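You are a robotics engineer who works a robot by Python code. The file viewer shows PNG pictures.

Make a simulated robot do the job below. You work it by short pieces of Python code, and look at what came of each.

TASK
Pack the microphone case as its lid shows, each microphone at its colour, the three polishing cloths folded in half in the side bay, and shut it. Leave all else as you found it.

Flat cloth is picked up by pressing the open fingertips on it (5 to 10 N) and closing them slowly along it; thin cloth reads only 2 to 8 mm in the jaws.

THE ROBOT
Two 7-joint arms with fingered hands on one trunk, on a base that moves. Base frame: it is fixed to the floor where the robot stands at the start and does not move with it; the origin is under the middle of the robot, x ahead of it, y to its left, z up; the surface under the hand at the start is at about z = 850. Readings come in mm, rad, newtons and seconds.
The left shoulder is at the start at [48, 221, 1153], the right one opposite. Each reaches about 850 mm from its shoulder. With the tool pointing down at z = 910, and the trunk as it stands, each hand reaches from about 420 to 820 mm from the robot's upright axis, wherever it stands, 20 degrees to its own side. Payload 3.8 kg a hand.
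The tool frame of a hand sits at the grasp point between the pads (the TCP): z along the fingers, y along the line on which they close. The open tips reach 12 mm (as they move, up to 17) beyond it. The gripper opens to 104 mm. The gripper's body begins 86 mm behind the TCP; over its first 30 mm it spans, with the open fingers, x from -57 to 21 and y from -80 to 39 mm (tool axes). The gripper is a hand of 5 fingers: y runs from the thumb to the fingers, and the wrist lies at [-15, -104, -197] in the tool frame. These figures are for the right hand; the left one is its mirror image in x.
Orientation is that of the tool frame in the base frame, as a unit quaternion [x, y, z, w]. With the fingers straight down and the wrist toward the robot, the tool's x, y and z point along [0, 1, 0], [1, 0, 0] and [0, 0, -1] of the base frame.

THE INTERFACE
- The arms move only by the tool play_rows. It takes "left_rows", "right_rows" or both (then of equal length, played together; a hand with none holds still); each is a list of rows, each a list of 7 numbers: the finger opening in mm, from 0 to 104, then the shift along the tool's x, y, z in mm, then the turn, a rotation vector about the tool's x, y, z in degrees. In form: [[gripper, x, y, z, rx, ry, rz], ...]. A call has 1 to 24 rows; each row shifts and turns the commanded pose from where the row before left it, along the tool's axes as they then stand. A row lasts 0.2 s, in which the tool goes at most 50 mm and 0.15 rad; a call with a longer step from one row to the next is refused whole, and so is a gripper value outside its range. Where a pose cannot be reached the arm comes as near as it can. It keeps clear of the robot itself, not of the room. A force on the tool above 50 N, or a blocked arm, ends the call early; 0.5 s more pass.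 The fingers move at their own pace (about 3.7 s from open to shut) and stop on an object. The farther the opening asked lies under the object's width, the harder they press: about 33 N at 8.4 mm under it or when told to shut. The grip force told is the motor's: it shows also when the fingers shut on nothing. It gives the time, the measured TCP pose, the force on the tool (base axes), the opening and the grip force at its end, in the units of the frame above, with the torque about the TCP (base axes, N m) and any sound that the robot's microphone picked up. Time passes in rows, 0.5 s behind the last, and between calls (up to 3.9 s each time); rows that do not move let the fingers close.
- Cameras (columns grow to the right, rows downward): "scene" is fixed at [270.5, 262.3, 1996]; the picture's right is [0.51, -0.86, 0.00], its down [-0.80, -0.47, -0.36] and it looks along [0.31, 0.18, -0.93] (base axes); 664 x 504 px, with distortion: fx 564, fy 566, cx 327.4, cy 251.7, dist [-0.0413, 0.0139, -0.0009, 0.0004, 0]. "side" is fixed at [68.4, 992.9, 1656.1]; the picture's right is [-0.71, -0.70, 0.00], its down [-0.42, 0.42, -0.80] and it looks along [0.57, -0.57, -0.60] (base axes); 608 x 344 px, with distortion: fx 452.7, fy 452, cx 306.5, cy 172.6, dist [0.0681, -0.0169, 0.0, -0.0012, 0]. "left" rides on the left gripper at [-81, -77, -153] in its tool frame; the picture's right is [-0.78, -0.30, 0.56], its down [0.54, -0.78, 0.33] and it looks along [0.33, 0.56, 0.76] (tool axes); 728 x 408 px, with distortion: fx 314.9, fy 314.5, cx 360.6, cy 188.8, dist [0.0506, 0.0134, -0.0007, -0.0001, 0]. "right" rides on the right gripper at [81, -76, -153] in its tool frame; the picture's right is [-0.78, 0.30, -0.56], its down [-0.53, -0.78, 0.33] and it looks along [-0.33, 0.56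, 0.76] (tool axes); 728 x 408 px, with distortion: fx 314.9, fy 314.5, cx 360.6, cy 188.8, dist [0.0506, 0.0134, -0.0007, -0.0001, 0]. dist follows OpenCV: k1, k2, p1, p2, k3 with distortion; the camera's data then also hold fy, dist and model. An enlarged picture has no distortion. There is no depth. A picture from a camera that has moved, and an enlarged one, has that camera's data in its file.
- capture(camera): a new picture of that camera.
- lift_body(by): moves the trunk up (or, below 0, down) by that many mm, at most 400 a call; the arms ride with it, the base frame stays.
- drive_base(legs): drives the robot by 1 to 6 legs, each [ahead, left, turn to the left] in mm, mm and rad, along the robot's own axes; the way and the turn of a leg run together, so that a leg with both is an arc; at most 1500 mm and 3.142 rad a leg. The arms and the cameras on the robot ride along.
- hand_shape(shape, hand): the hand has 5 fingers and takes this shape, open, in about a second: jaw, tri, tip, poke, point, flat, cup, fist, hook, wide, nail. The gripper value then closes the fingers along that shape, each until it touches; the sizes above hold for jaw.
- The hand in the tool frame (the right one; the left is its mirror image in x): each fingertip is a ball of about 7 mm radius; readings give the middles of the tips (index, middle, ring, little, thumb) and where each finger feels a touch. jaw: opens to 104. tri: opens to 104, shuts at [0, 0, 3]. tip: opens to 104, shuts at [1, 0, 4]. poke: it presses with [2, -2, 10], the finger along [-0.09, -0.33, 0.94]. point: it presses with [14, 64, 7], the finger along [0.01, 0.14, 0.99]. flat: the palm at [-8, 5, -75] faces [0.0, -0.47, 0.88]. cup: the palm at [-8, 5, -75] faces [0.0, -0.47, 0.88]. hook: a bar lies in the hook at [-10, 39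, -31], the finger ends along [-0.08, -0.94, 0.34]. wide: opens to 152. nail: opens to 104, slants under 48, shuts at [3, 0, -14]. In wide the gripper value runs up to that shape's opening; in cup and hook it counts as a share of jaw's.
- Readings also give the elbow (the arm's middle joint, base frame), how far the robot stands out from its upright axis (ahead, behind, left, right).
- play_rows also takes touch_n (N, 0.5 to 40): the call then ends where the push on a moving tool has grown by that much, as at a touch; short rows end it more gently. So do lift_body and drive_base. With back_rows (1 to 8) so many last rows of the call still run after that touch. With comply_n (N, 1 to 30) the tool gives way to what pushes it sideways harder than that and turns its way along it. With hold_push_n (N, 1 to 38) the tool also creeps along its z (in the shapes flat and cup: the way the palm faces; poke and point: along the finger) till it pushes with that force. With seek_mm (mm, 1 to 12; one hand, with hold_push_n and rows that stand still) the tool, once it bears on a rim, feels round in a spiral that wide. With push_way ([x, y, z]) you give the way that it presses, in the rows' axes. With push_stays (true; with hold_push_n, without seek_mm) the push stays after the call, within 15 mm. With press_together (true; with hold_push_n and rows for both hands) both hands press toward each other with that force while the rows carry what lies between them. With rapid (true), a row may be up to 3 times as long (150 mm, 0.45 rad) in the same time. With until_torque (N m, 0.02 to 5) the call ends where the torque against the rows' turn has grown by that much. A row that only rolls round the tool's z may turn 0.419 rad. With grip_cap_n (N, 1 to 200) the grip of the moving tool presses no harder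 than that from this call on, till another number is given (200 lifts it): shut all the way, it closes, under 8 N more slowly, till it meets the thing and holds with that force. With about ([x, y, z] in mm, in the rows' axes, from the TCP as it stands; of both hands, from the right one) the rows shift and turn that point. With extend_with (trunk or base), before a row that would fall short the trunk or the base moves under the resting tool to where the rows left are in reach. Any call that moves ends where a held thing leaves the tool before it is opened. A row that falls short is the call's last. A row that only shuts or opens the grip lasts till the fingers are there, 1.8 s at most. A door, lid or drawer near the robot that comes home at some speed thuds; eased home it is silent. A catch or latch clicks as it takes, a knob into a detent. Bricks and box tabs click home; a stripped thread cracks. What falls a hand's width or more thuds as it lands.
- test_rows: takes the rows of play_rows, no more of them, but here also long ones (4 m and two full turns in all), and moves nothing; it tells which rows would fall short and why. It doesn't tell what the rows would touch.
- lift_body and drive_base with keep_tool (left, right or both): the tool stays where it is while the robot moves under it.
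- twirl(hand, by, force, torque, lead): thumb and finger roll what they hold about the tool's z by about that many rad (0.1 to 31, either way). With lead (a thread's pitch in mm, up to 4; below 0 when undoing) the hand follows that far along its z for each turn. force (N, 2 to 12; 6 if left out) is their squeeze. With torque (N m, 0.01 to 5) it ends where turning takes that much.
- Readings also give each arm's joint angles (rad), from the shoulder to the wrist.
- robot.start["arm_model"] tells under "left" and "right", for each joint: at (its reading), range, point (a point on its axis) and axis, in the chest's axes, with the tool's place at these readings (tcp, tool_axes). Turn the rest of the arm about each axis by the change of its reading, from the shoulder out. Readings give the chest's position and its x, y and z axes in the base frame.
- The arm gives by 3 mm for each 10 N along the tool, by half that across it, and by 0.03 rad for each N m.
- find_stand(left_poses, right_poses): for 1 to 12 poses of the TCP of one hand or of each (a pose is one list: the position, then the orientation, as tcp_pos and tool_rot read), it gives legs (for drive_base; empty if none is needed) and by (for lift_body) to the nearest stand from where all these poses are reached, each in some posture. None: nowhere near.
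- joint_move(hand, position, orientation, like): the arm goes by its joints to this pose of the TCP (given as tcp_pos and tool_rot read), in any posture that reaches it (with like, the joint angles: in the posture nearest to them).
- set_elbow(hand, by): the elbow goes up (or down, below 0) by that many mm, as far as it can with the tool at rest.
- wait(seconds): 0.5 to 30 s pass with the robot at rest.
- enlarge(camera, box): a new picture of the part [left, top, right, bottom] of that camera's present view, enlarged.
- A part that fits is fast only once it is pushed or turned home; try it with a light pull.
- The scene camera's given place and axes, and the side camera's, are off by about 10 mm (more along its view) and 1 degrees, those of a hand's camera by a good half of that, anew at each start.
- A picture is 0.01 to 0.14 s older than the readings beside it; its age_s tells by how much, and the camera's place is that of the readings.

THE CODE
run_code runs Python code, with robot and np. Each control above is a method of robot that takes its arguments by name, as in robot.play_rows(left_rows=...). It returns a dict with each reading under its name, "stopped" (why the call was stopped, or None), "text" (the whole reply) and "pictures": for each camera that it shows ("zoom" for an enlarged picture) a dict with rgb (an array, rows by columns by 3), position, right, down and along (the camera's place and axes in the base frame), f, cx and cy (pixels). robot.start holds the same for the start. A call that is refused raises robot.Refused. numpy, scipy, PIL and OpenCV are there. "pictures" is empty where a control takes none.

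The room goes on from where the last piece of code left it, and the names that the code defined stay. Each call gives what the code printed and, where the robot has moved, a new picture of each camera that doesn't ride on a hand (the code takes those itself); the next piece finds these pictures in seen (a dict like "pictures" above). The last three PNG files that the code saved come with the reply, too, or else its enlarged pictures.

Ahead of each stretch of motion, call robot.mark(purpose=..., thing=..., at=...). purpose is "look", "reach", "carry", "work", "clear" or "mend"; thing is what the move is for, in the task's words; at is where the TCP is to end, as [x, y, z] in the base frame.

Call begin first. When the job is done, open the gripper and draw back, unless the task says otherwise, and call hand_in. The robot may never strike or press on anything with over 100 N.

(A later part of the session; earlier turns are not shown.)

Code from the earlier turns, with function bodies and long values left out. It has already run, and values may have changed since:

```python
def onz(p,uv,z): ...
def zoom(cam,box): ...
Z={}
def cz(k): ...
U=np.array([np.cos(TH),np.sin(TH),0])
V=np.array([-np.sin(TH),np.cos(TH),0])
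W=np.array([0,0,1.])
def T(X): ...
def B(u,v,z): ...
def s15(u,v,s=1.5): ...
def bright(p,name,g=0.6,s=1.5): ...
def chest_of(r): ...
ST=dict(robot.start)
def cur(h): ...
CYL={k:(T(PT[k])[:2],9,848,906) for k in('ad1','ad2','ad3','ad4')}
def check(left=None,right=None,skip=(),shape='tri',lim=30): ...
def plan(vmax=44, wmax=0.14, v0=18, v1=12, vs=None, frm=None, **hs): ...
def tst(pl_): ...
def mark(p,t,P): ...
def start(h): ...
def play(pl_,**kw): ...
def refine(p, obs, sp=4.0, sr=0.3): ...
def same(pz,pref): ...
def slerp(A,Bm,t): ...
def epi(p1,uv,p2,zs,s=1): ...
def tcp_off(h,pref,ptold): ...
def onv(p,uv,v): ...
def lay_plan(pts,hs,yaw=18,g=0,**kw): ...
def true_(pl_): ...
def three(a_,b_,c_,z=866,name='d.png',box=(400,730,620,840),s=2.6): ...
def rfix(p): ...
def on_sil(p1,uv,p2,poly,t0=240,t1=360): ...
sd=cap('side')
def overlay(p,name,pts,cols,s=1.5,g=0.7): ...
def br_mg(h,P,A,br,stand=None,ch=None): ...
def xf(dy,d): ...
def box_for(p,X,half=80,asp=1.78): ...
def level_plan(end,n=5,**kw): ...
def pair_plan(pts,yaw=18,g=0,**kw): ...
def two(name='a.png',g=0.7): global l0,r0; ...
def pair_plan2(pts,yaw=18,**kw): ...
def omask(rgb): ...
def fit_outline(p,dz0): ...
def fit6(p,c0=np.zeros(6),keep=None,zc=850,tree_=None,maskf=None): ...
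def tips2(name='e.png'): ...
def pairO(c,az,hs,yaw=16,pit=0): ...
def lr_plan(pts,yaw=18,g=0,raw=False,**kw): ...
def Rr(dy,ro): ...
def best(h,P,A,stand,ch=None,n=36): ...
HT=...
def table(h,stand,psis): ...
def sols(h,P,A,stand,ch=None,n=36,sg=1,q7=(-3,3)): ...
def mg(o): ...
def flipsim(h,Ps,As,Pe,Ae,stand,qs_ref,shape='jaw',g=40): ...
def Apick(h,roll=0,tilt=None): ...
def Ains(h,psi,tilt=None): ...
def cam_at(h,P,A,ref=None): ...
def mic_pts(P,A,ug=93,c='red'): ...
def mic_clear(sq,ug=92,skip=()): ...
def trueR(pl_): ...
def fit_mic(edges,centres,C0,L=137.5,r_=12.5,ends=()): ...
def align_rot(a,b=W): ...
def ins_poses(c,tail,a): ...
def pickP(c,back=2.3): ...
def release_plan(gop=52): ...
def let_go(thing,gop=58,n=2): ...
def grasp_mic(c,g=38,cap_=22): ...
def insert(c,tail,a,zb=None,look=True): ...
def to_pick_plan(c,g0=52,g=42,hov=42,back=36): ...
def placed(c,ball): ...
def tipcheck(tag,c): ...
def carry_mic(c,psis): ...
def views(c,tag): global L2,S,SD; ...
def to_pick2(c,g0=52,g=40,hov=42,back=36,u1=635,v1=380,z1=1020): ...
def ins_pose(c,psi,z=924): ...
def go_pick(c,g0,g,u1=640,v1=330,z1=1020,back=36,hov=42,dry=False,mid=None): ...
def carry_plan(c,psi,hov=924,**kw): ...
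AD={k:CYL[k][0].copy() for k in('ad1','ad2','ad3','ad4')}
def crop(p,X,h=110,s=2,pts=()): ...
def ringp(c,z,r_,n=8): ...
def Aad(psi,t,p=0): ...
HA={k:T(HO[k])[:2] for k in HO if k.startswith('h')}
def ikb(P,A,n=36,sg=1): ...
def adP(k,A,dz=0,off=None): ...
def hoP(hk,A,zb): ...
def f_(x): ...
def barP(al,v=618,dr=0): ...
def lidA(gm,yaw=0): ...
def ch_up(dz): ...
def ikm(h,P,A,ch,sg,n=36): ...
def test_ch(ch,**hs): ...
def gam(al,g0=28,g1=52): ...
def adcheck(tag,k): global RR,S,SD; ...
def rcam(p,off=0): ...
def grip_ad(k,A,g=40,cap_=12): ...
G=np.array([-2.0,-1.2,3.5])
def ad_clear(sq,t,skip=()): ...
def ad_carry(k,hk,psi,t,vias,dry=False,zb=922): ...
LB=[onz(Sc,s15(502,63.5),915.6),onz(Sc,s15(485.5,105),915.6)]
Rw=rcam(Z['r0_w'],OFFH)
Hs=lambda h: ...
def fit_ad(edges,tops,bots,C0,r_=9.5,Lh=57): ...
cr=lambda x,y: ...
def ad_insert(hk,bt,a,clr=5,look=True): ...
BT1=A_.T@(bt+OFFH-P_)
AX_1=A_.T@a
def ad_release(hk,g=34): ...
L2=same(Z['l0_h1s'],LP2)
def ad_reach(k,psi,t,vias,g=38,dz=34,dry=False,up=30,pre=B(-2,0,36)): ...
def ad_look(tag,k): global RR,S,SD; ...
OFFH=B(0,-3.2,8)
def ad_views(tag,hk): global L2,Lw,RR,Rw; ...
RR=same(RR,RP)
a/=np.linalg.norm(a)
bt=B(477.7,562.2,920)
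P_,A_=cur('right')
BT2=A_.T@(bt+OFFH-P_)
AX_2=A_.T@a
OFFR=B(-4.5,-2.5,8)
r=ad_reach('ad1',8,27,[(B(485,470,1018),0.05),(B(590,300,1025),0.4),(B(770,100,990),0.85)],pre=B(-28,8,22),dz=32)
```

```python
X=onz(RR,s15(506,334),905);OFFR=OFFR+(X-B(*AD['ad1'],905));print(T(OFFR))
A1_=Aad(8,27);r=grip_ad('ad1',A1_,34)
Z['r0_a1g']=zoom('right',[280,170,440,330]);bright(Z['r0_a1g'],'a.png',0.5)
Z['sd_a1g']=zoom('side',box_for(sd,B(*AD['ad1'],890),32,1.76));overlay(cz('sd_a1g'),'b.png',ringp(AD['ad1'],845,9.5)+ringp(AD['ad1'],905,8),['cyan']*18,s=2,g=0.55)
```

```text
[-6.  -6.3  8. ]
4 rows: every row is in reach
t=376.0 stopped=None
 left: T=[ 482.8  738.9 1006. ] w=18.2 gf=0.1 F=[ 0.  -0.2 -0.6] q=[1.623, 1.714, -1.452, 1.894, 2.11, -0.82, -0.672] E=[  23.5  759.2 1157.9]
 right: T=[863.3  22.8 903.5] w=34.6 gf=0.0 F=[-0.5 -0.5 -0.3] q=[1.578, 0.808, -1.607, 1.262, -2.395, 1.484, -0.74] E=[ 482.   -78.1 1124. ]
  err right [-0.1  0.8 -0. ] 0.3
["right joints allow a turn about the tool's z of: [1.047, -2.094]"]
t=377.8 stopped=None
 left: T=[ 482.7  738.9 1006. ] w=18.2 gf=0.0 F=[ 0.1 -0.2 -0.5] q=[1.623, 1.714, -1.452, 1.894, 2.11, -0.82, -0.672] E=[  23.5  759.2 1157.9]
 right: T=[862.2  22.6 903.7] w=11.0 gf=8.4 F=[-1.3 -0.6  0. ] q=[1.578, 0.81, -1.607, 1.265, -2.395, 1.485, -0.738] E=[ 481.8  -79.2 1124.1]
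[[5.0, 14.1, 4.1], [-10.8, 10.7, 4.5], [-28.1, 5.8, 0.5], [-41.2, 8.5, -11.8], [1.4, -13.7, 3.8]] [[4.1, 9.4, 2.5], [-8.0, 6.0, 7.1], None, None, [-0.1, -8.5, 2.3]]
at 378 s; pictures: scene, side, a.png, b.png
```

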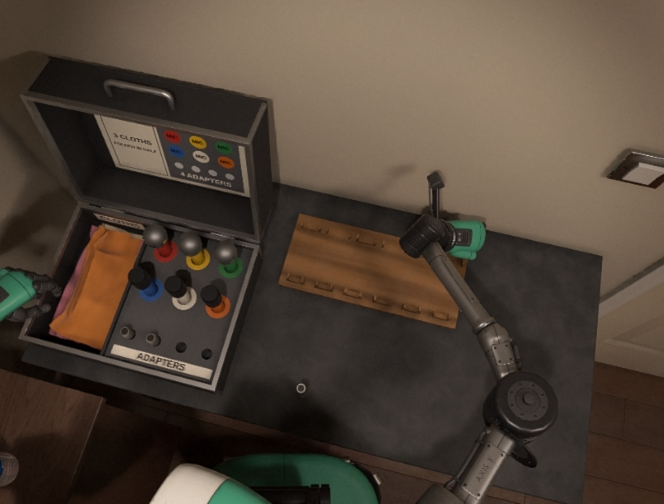

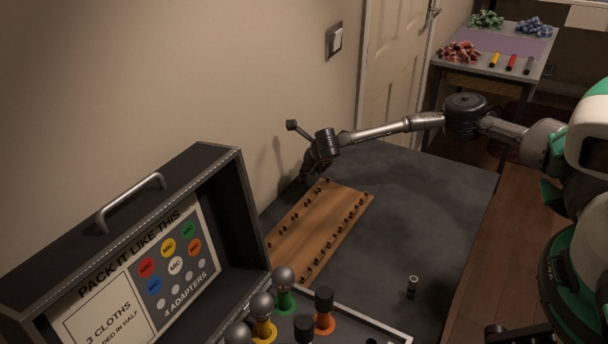

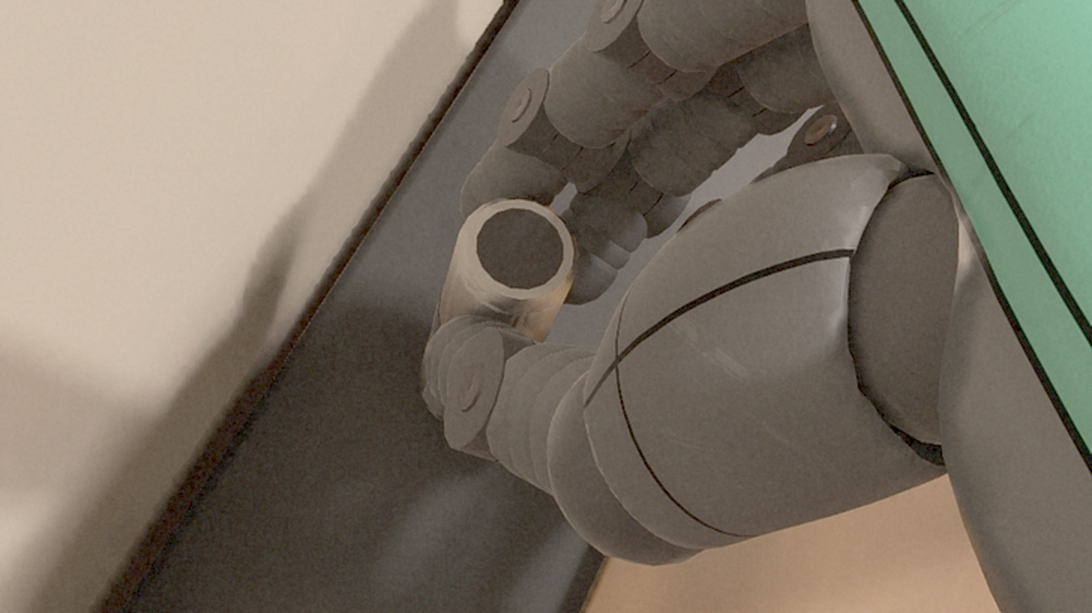

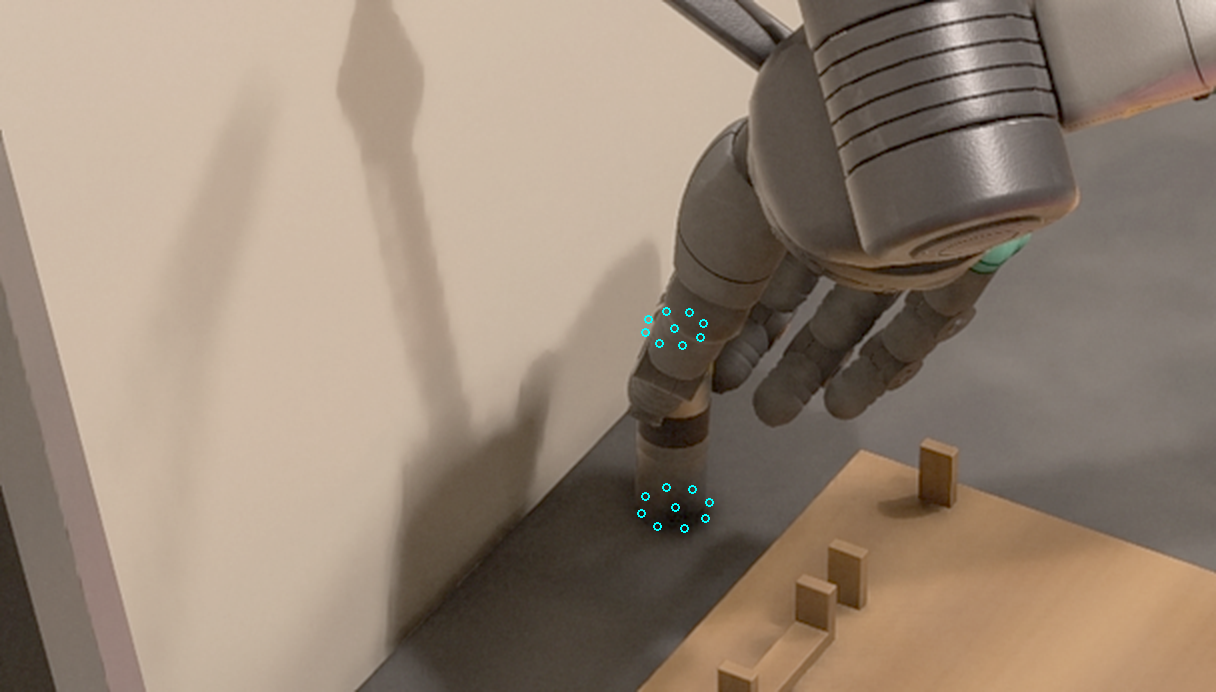

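```python
OFFH=B(-1.5,-2.3,8);A0T=B(np.radians(2.3),np.radians(-2.3),1);A0T/=np.linalg.norm(A0T)
def ad_carry(k,hk,psi,t,vias,dry=False,zb=921.5,up=W*22,pre=B(0,-22,12)):
    CYL.pop(k,None);P_,A_=cur('right');An=Aad(psi,t);Ai=align_rot(A0T)@An;Pe=B(*HA[hk],zb)-Ai@(G-46.5*An.T@A0T)+OFFH
    wp=[(0,P_+up,A_)]+[(0,p,slerp(A_,Ai,f)) for p,f in vias]+[(0,Pe+pre,Ai),(0,Pe,Ai)]
    pl=plan(vmax=40,wmax=0.13,v0=8,v1=7,right=wp,vs=[22]+[40]*len(vias)+[26,14])
    ok=tst({'right':pl['right']+[(0,Pe-W*30,Ai)]})
    k1=check(right=trueR(pl)['right'][1:],left=[start('left')]*(len(pl['right'])-1),shape='jaw',lim=25);k2=ad_clear(pl['right'][1:],t);print(k1,k2)
    if dry or not ok or min([v[0] for v in list(k1.values())+list(k2.values())]+[99])<2: return None
    mark('carry','adapter',Pe-W*33);r=play(pl);print(r['right_fingertips'],r.get('right_touch'));return r
r=ad_carry('ad1','h3',95,27,[(B(790,90,975),0.18),(B(590,290,1000),0.7),(B(490,420,1005),0.97)],up=B(-4,0,24))
if r is not None: ad_views('h3','h3')
```

```text
21 rows: every row is in reach
{} {'rimR': (18, 14), 'foam': (5, 18)}
t=382.4 stopped=None
 left: T=[ 482.7  738.9 1006.1] w=18.2 gf=0.1 F=[-0.2 -0.3 -0.5] q=[1.623, 1.714, -1.45, 1.894, 2.11, -0.82, -0.672] E=[  23.5  759.2 1157.9]
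 right: T=[477.9 507.4 978.5] w=11.0 gf=8.9 F=[-0.3 -0.3 -0.8] q=[1.716, 0.178, -1.593, 2.002, -2.358, 1.508, -0.977] E=[ 508.7  101.3 1156. ]
  err right [ 0.8  1.1 -1.6] 0.2
["right joints allow a turn about the tool's z of: [5.061, -3.491]"]
[[5.8, 12.8, 3.6], [-11.1, 10.7, 4.0], [-28.1, 5.8, 0.5], [-41.2, 8.5, -11.8], [0.0, -13.8, 3.1]] [[4.0, 8.1, 3.4], [-8.0, 7.2, 6.3], None, None, [0.3, -9.2, 2.8]]
at 382 s; pictures: scene, side, a.png, b.png, c.png
```

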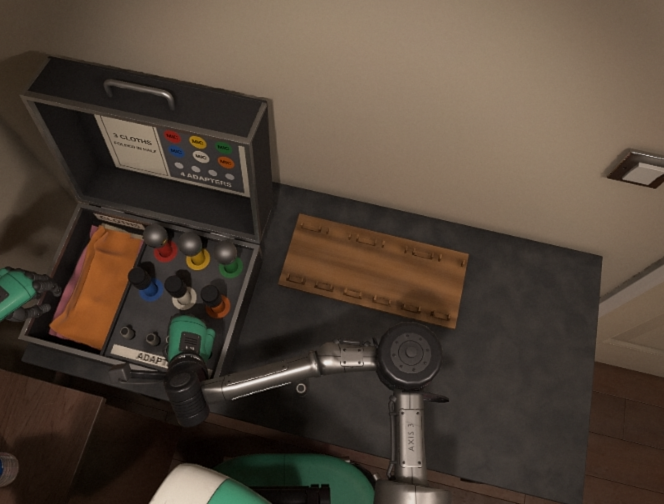

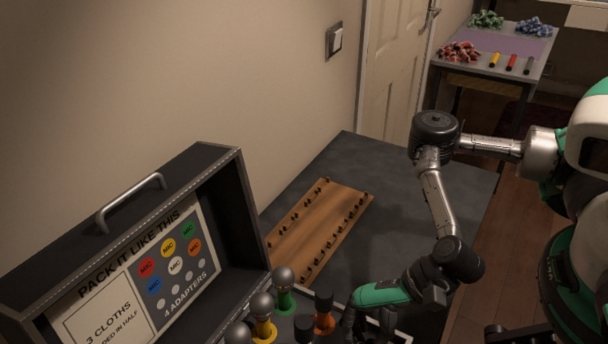

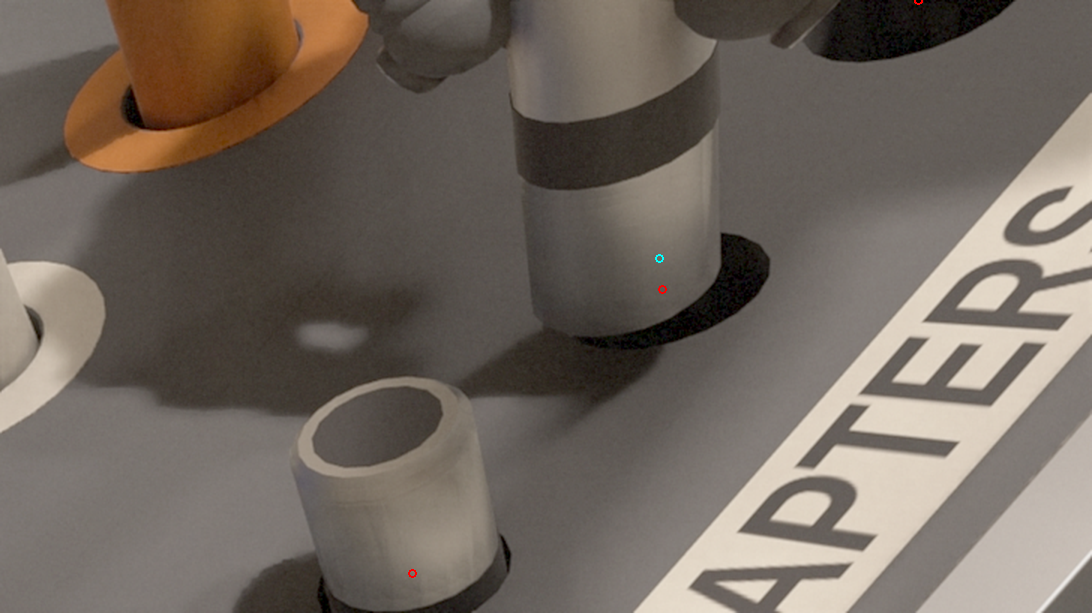

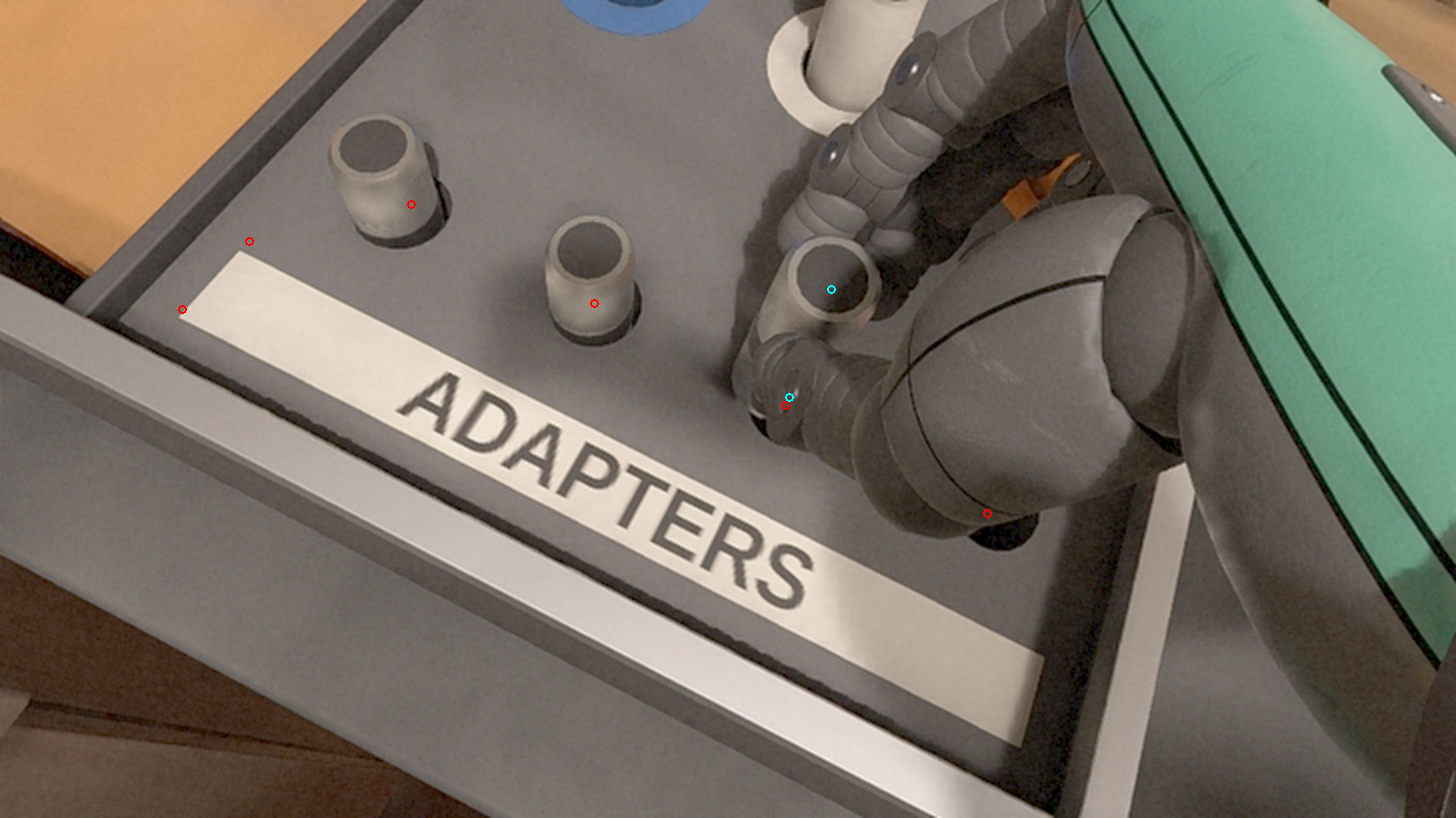

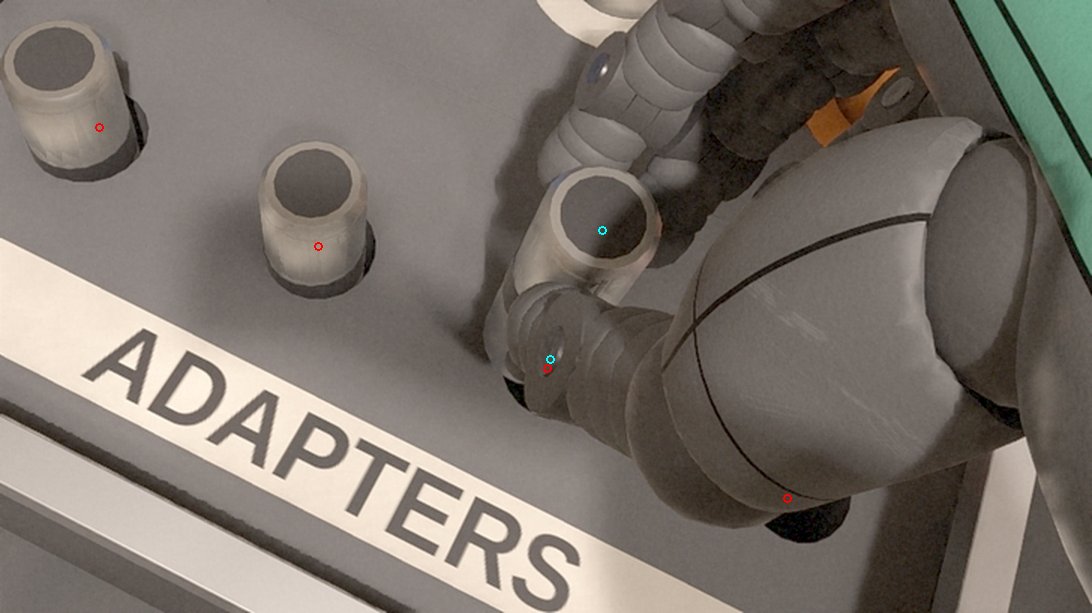

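```python
RP=refine(Rw,[(LB[0],s15(240,250,2)),(LB[1],s15(178,318,2)),(Hs('h1'),s15(402,203,2)),(Hs('h2'),s15(594,301,2)),(Hs('h4'),s15(998,504,2)),(B(*HT['white'],915.4),s15(846,62,2))],sp=10,sr=2)
RR=same(RR,RP)
bt,a=fit_ad([(L2,s15(*x)) for x in[(508,60),(531,300),(718,60),(721,240)]]+[(RR,s15(*x)) for x in[(538,215),(494,305),(632,290)]],[(RR,s15(604,215))],[(L2,s15(*x)) for x in[(540,322),(565,335),(600,337),(650,324),(700,298)]]+[(RR,s15(*x)) for x in[(485,340),(490,362),(505,378)]],B(*HA['h3'],980),Lh=60)
print(T(bt)[:2]-HA['h3'])
for zt in(978,981): print(zt,T(onz(L2,s15(626,287),zt-60)), T(onz(RR,s15(604,215),zt)),T(onz(RR,s15(533,337),zt-60)))
Z['sd_h3']=zoom('side',box_for(sd,B(*HA['h3'],975),32,1.76));SD=cz('sd_h3');overlay(SD,'a.png',[B(*HA['h3'],z) for z in(960,980)]+[bt+60*a],['cyan','cyan','red'],s=2,g=0.55)
ring=[bt+9.5*(U*np.cos(t)+V*np.sin(t)) for t in np.arange(12)*np.pi/6];hr=ringp(HA['h3'],915.4,11,12)
overlay(L2,'b.png',ring+hr,['cyan']*12+['red']*13,g=0.55);overlay(RR,'c.png',ring+hr,['cyan']*12+['red']*13,g=0.55)
```

```text
shift [ 5.6  1.7 -1.3] [-1.6  0.   1.6] res 3.4
top [479.4 508.2 980.5] bottom [478.6 513.3 920.7] tilt [ 0.8 -4.9] r 9.6 res [-0.1  0.2  0.1 -0.1 -0.1 -0.2  0.   0.3 -0.   0.1 -0.1  0.1  0.3 -0.3 -0.3 -0.2  0.4  0.4]
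[1.  5.1]
978 [480.4 510.6 918. ] [480.8 508.9 978. ] [479.1 513.4 918. ]
981 [478.4 513.5 921. ] [479.3 508.7 981. ] [478.1 513.2 921. ]
at 382 s; pictures: a.png, b.png, c.png
```

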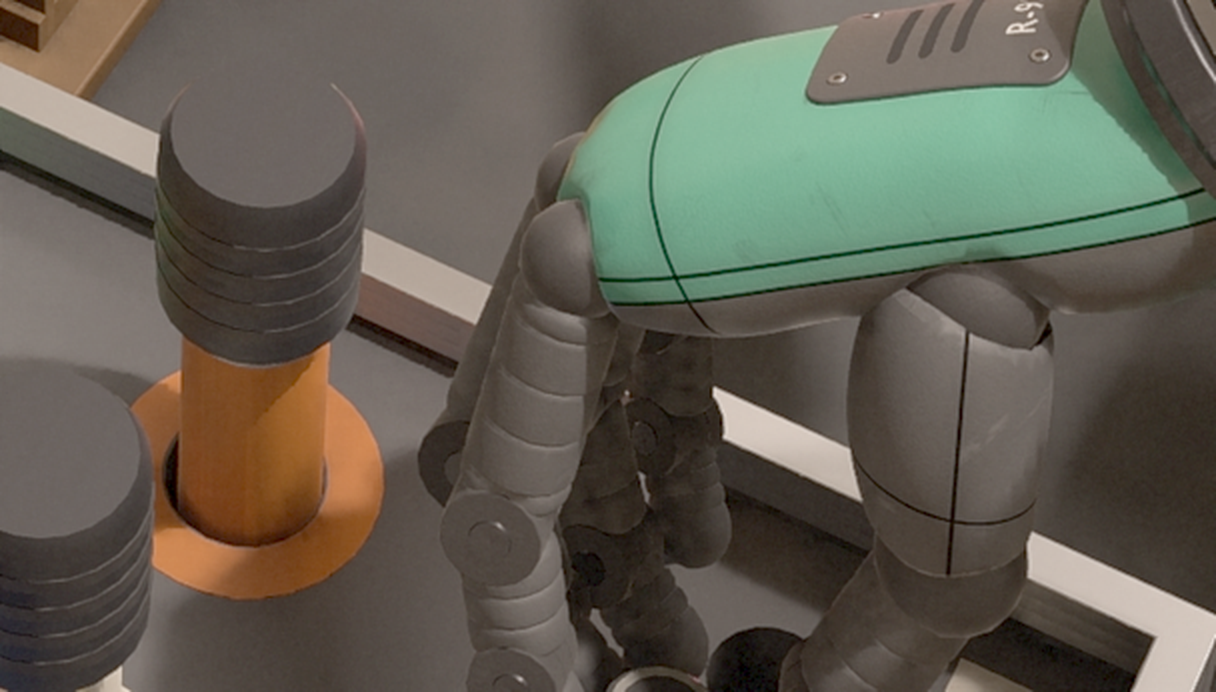

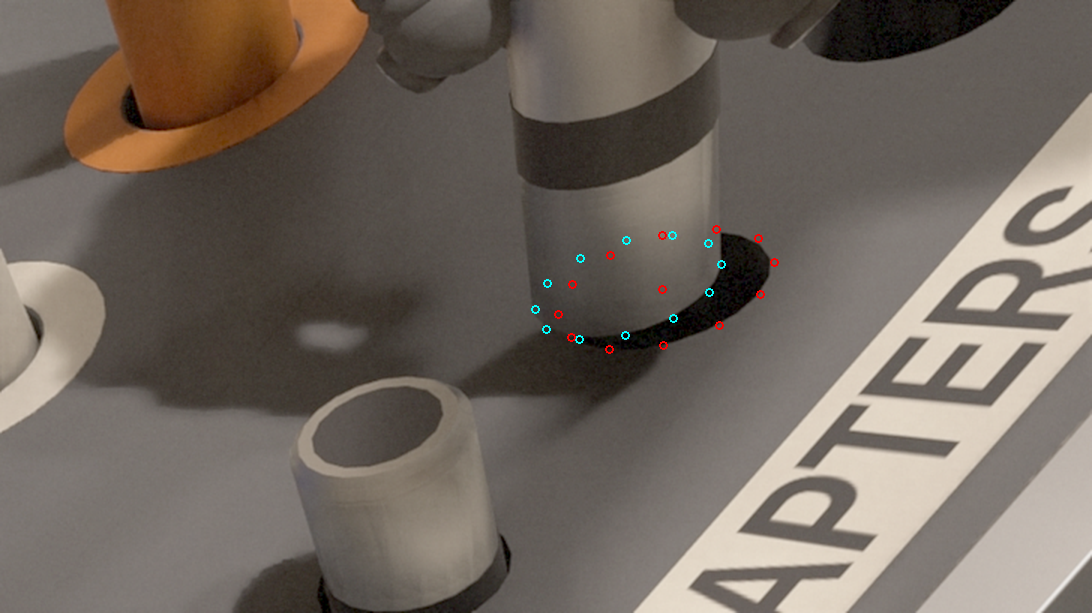

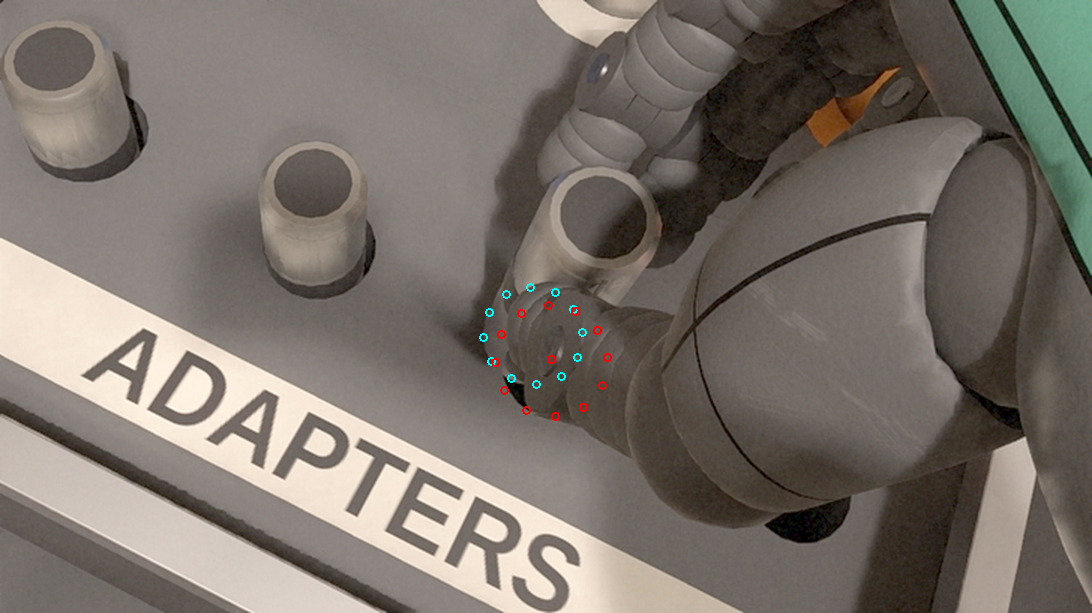

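```python
a=B(np.radians(0.8),np.radians(-4.2),1);a/=np.linalg.norm(a);bt=B(478.5,513.1,920.7)
P_,A_=cur('right');BT3=A_.T@(bt+OFFH-P_);AX_3=A_.T@a;print(BT3,AX_3*100)
r=ad_insert('h3',bt,a)
```

```text
[-17.5  -2.4  46.7] [ 34.6   4.3 -93.7]
foot z 887 {'r:foam': (5, 1), 'r:rimN': (22, 1)} [476.2 506.8 945. ]
11 rows: every row is in reach
t=385.1 stopped=None
 left: T=[ 482.7  738.9 1006. ] w=18.2 gf=0.1 F=[ 0.1 -0.2 -0.6] q=[1.623, 1.714, -1.45, 1.894, 2.11, -0.82, -0.672] E=[  23.5  759.2 1157.9]
 right: T=[477.1 506.6 945. ] w=11.0 gf=8.3 F=[-0.6 -1.  -0.8] q=[1.702, 0.129, -1.663, 1.957, -2.375, 1.522, -0.983] E=[ 506.6  115.4 1148.8]
  err right [ 0.9 -0.1 -0. ] 0.4
["right joints allow a turn about the tool's z of: [5.061, -3.316]"]
at 385 s; pictures: scene, side, a.png
```

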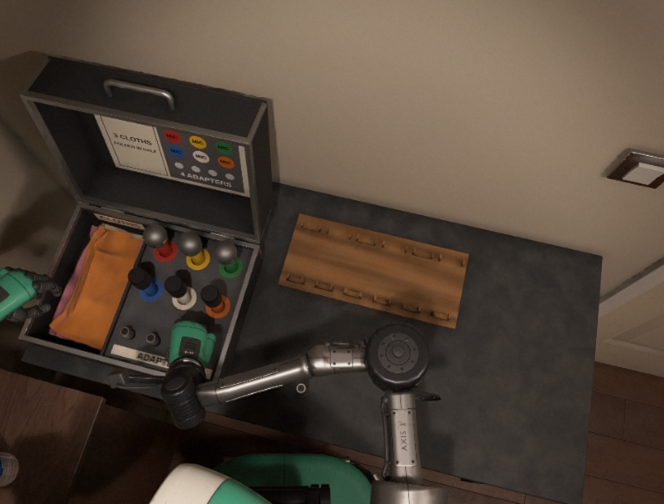

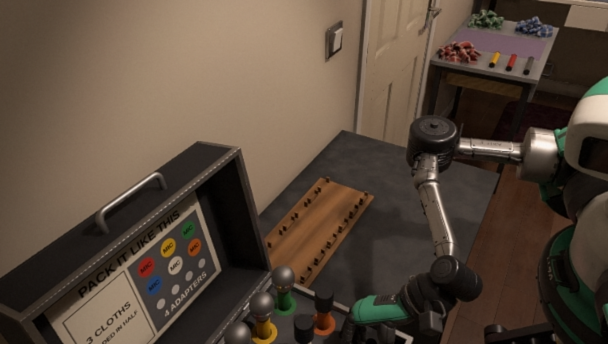

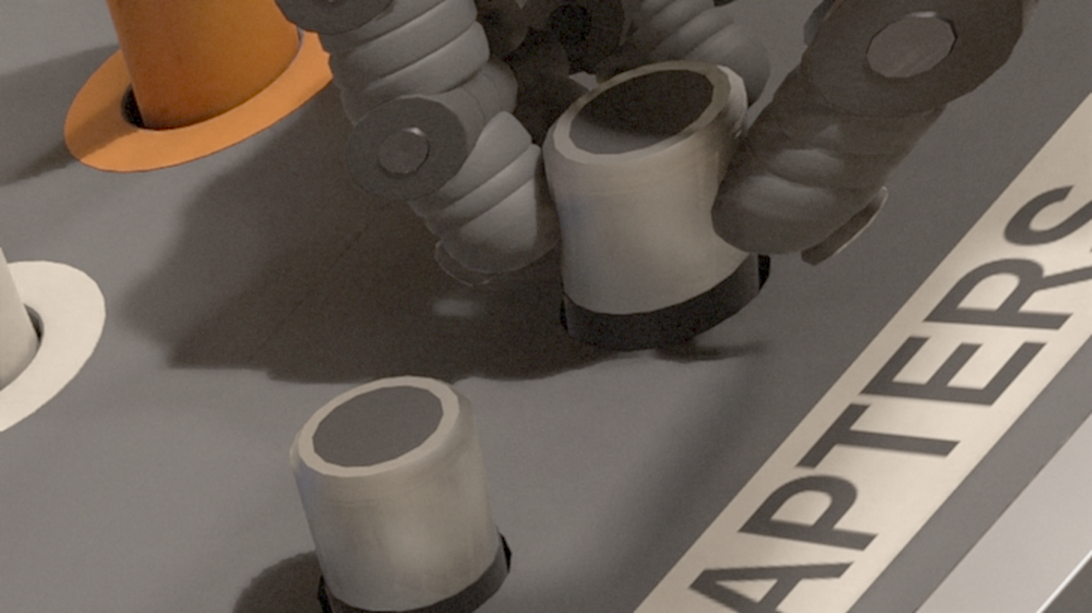

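```python
r=ad_release('h3');CYL['A_h3']=(HA['h3'],10,900,945);CHN=chest_of(ST)
for t in(8,12,16,20):
    s=f't{t} '
    for psi in(30,45,60,75,90,105,120):
        An=Aad(psi,t);Ai=align_rot(A0T)@An
        for z in range(880,915):
            P=B(*HA['h4'],z)-Ai@(G-46.5*An.T@A0T);k=check(right=[(g,P,Ai) for g in(10,32)],shape='jaw',lim=25)
            if min([v[0] for v in k.values()]+[99])>=4: break
        o=ikb(P+OFFH,Ai,24);s+=f" | {psi}: z{z} {'--' if o is None else round(o[0],2)}"
    print(s)
OFFR=B(-2,-3,8)
for psi,t in((40,12),(25,12),(55,12)):
    print(psi,t,end=' ');ad_reach('ad3',psi,t,[(B(478,440,1005),0.2),(B(470,335,995),0.75)],dry=True,pre=B(0,12,24),dz=32)
```

```text
t=386.6 stopped=None
 left: T=[ 482.7  739.  1006. ] w=18.2 gf=0.2 F=[ 0.1 -0.1 -0.5] q=[1.623, 1.714, -1.45, 1.894, 2.11, -0.82, -0.672] E=[  23.5  759.2 1157.9]
 right: T=[477.4 506.8 945.4] w=33.8 gf=0.0 F=[-0.3 -0.4 -0.2] q=[1.702, 0.131, -1.663, 1.957, -2.375, 1.52, -0.983] E=[ 506.6  115.4 1148.8]
[]
t8  | 30: z892 0.1 | 45: z892 0.15 | 60: z892 0.22 | 75: z892 0.32 | 90: z891 0.46 | 105: z889 0.49 | 120: z882 0.45
t12  | 30: z894 0.1 | 45: z894 0.17 | 60: z894 0.24 | 75: z893 0.35 | 90: z893 0.5 | 105: z891 0.45 | 120: z882 0.43
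t16  | 30: z896 0.11 | 45: z896 0.18 | 60: z896 0.26 | 75: z895 0.39 | 90: z895 0.46 | 105: z892 0.41 | 120: z885 0.4
t20  | 30: z897 0.11 | 45: z898 0.19 | 60: z897 0.28 | 75: z897 0.42 | 90: z896 0.41 | 105: z894 0.37 | 120: z888 0.38
40 12 13 rows: every row is in reach
{'r:H_orange': (29, 0), 'r:A_h3': (23, 0), 'r:ad3': (17, 10)} at grip {}
25 12 14 rows: every row is in reach
{'r:H_orange': (29, 0), 'r:A_h3': (25, 0), 'r:ad3': (17, 11)} at grip {}
55 12 11 rows: every row is in reach
{'r:H_orange': (28, 0), 'r:A_h3': (25, 0), 'r:ad3': (17, 8)} at grip {}
at 387 s; pictures: scene, side
```

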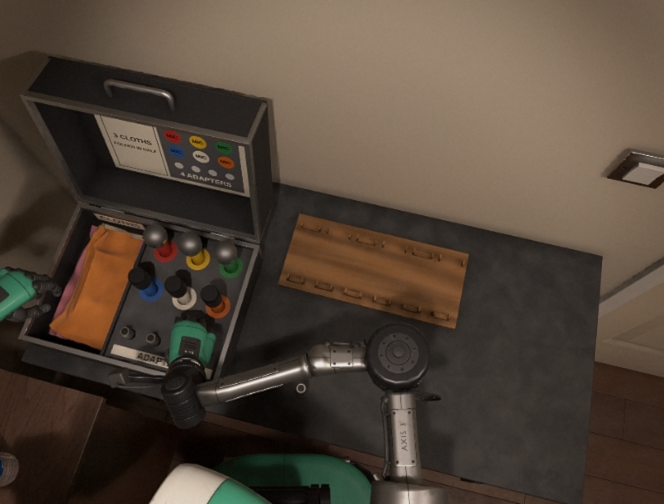

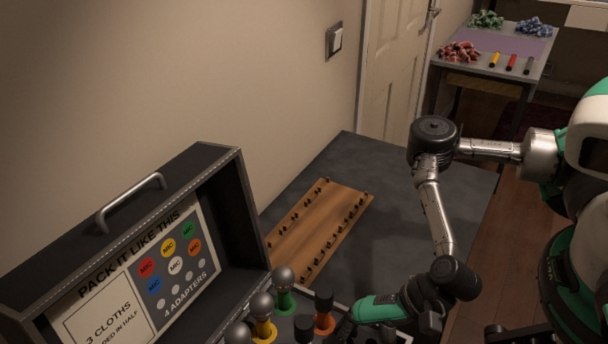

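```python
r=ad_reach('ad3',42,16,[(B(478,440,1005),0.2),(B(470,335,995),0.75)],pre=B(0,12,24),dz=32)
if r is not None: ad_look('a3','ad3')
```

```text
13 rows: every row is in reach
{'r:H_orange': (29, 0), 'r:A_h3': (22, 0), 'r:ad3': (17, 10)} at grip {}
t=389.5 stopped=None
 left: T=[ 482.6  738.9 1006.1] w=18.2 gf=0.0 F=[ 0.2 -0.2 -0.7] q=[1.625, 1.714, -1.45, 1.894, 2.11, -0.82, -0.672] E=[  23.5  759.2 1157.9]
 right: T=[461.7 261.5 934.5] w=38.4 gf=0.0 F=[-0.3 -0.3 -0.4] q=[2.18, 0.363, -1.998, 2.436, -1.738, 1.716, 0.038] E=[ 487.8   38.5 1271. ]
  err right [-0.8 -0.2 -0.9] 0.4
["right joints allow a turn about the tool's z of: [3.665, -0.175]"]
at 389 s; pictures: scene, side, a.png, b.png, c.png
```

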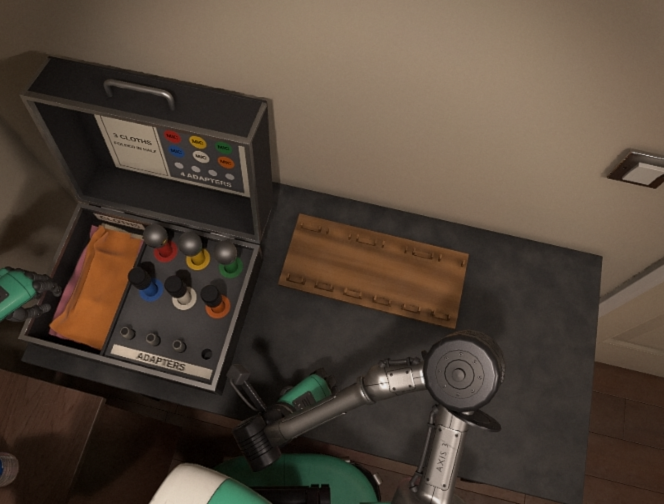

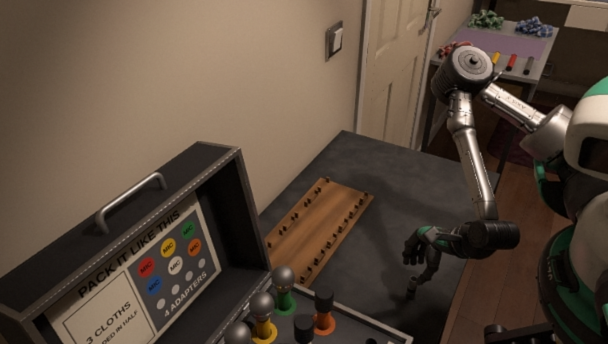

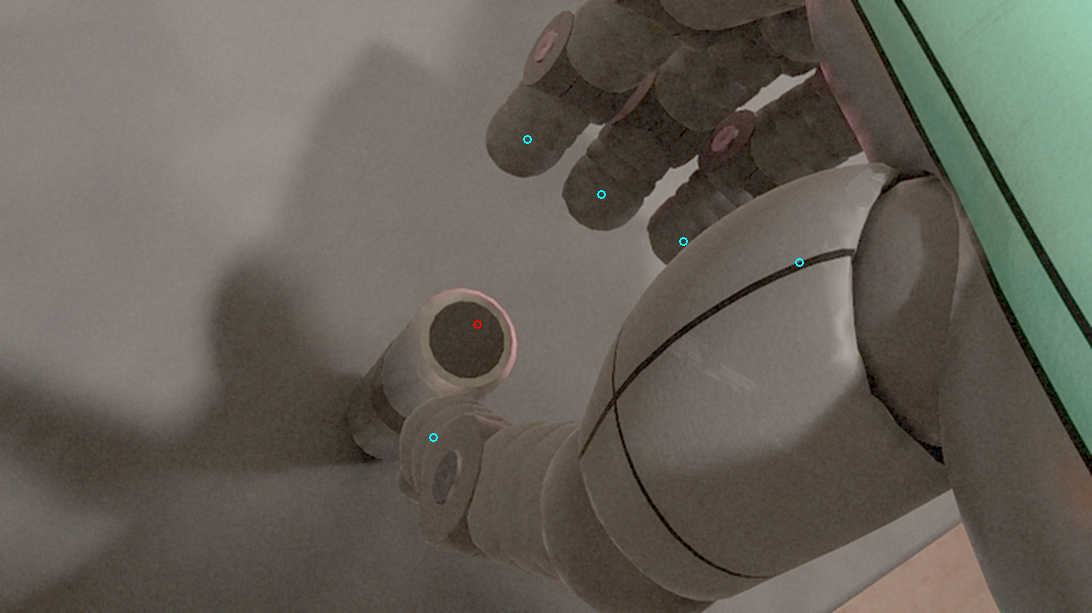

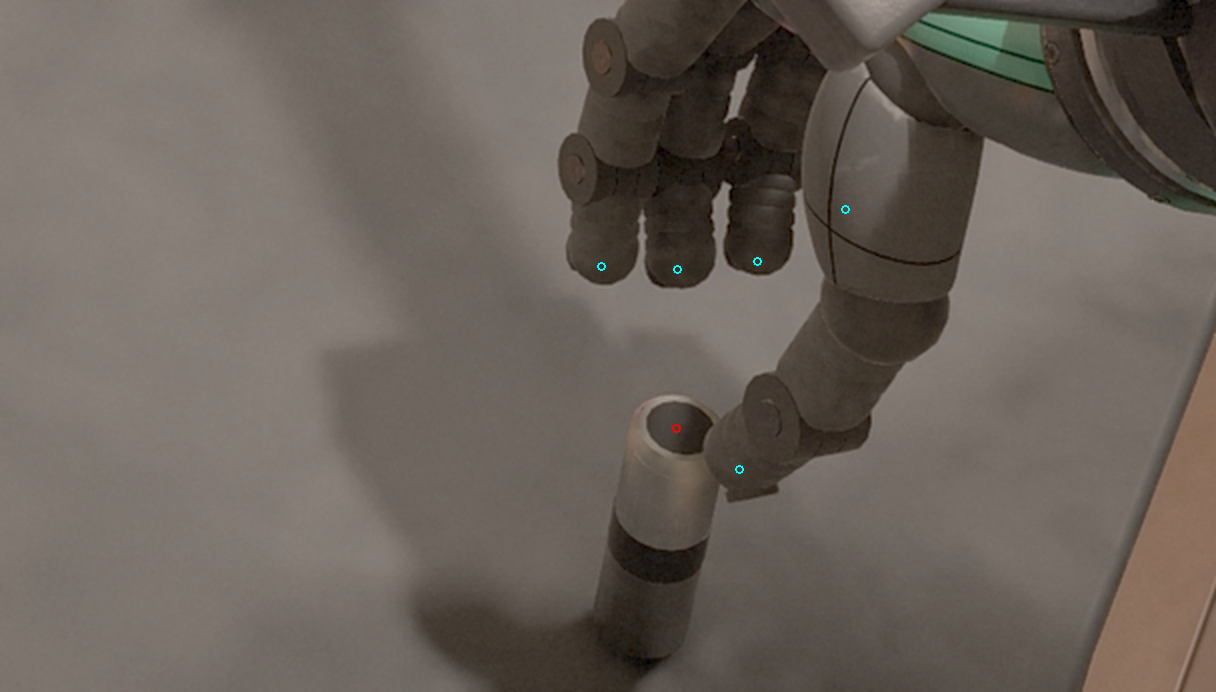

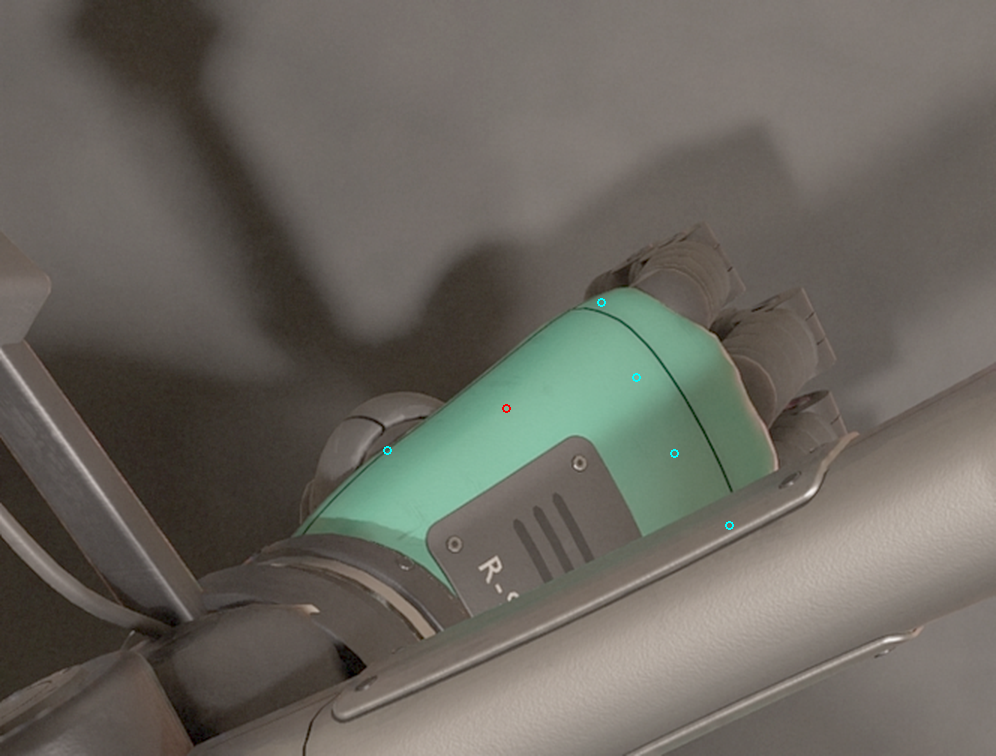

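```python
X=onz(RR,s15(467,339),905);OFFR=OFFR+(X-B(*AD['ad3'],905));print(T(OFFR))
A3_=Aad(42,16);r=grip_ad('ad3',A3_,34)
Z['r0_a3g']=zoom('right',[280,170,440,330])
tch=r.get('right_touch') or [None]*5
if tch[0] and tch[1] and tch[4]:
    OFFH=B(-1.5,-3,8)
    r=ad_carry('ad3','h4',108,16,[(B(470,320,975),0.3),(B(476,385,1003),0.75)],up=W*24,pre=B(0,-20,15))
    if r is not None:
        ad_views('h4','h4')
        Z['sd_h4']=zoom('side',box_for(sd,B(*HA['h4'],950),32,1.76));SD=cz('sd_h4');overlay(SD,'a.png',[B(*HA['h4'],z) for z in(915.4,921,981)],['red','cyan','cyan'],s=2,g=0.55)
```

```text
[-3.7 -0.3  8. ]
4 rows: every row is in reach
t=390.7 stopped=None
 left: T=[ 482.6  738.9 1006. ] w=18.2 gf=0.0 F=[ 0.1 -0.1 -0.3] q=[1.625, 1.714, -1.45, 1.894, 2.11, -0.82, -0.672] E=[  23.5  759.2 1157.9]
 right: T=[461.2 264.5 903.6] w=35.3 gf=0.0 F=[-0.2 -0.5 -0.7] q=[2.115, 0.307, -2.065, 2.403, -1.813, 1.693, 0.099] E=[ 495.3   56.4 1253.9]
  err right [0.3 0.1 0.2] 0.4
["right joints allow a turn about the tool's z of: [3.665, -0.349]"]
t=392.5 stopped=None
 left: T=[ 482.6  738.9 1006. ] w=18.2 gf=0.1 F=[-0.1 -0.1 -0.6] q=[1.625, 1.714, -1.45, 1.894, 2.11, -0.82, -0.672] E=[  23.5  759.2 1157.9]
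 right: T=[461.1 264.4 903.8] w=11.0 gf=8.6 F=[-0.2 -0.7 -0.4] q=[2.115, 0.307, -2.065, 2.403, -1.812, 1.693, 0.098] E=[ 495.3   56.4 1253.9]
[[5.5, 13.6, 3.3], [-10.4, 11.9, 4.1], [-27.8, 6.9, -0.3], [-41.7, 7.4, -12.0], [1.0, -13.9, 2.5]] [[4.1, 8.1, 2.8], [-7.9, 7.6, 4.5], None, None, [-0.5, -7.4, 3.0]]
15 rows: every row is in reach
{} {'rimR': (8, 11), 'foam': (5, 12)}
t=395.8 stopped=None
 left: T=[ 482.8  738.9 1006. ] w=18.2 gf=0.1 F=[ 0.1  0.1 -0.4] q=[1.625, 1.714, -1.45, 1.895, 2.11, -0.822, -0.67] E=[  23.8  759.4 1157.1]
 right: T=[477.7 454.6 978.8] w=10.3 gf=8.9 F=[ 0.2 -0.6 -0.7] q=[2.159, 0.264, -1.868, 2.108, -2.019, 1.185, -1.122] E=[ 488.1   68.8 1271.1]
  err right [ 0.7  0.5 -1.1] 0.4
["right joints allow a turn about the tool's z of: [5.934, -1.047]"]
[[5.5, 13.6, 3.3], [-11.3, 11.1, 4.3], [-27.8, 6.9, -0.3], [-41.7, 7.4, -12.0], [-0.4, -13.6, 2.7]] [[3.9, 7.2, 2.7], [-8.2, 7.4, 5.2], None, None, [0.0, -8.9, 1.9]]
at 396 s; pictures: scene, side, b.png, c.png, a.png
```

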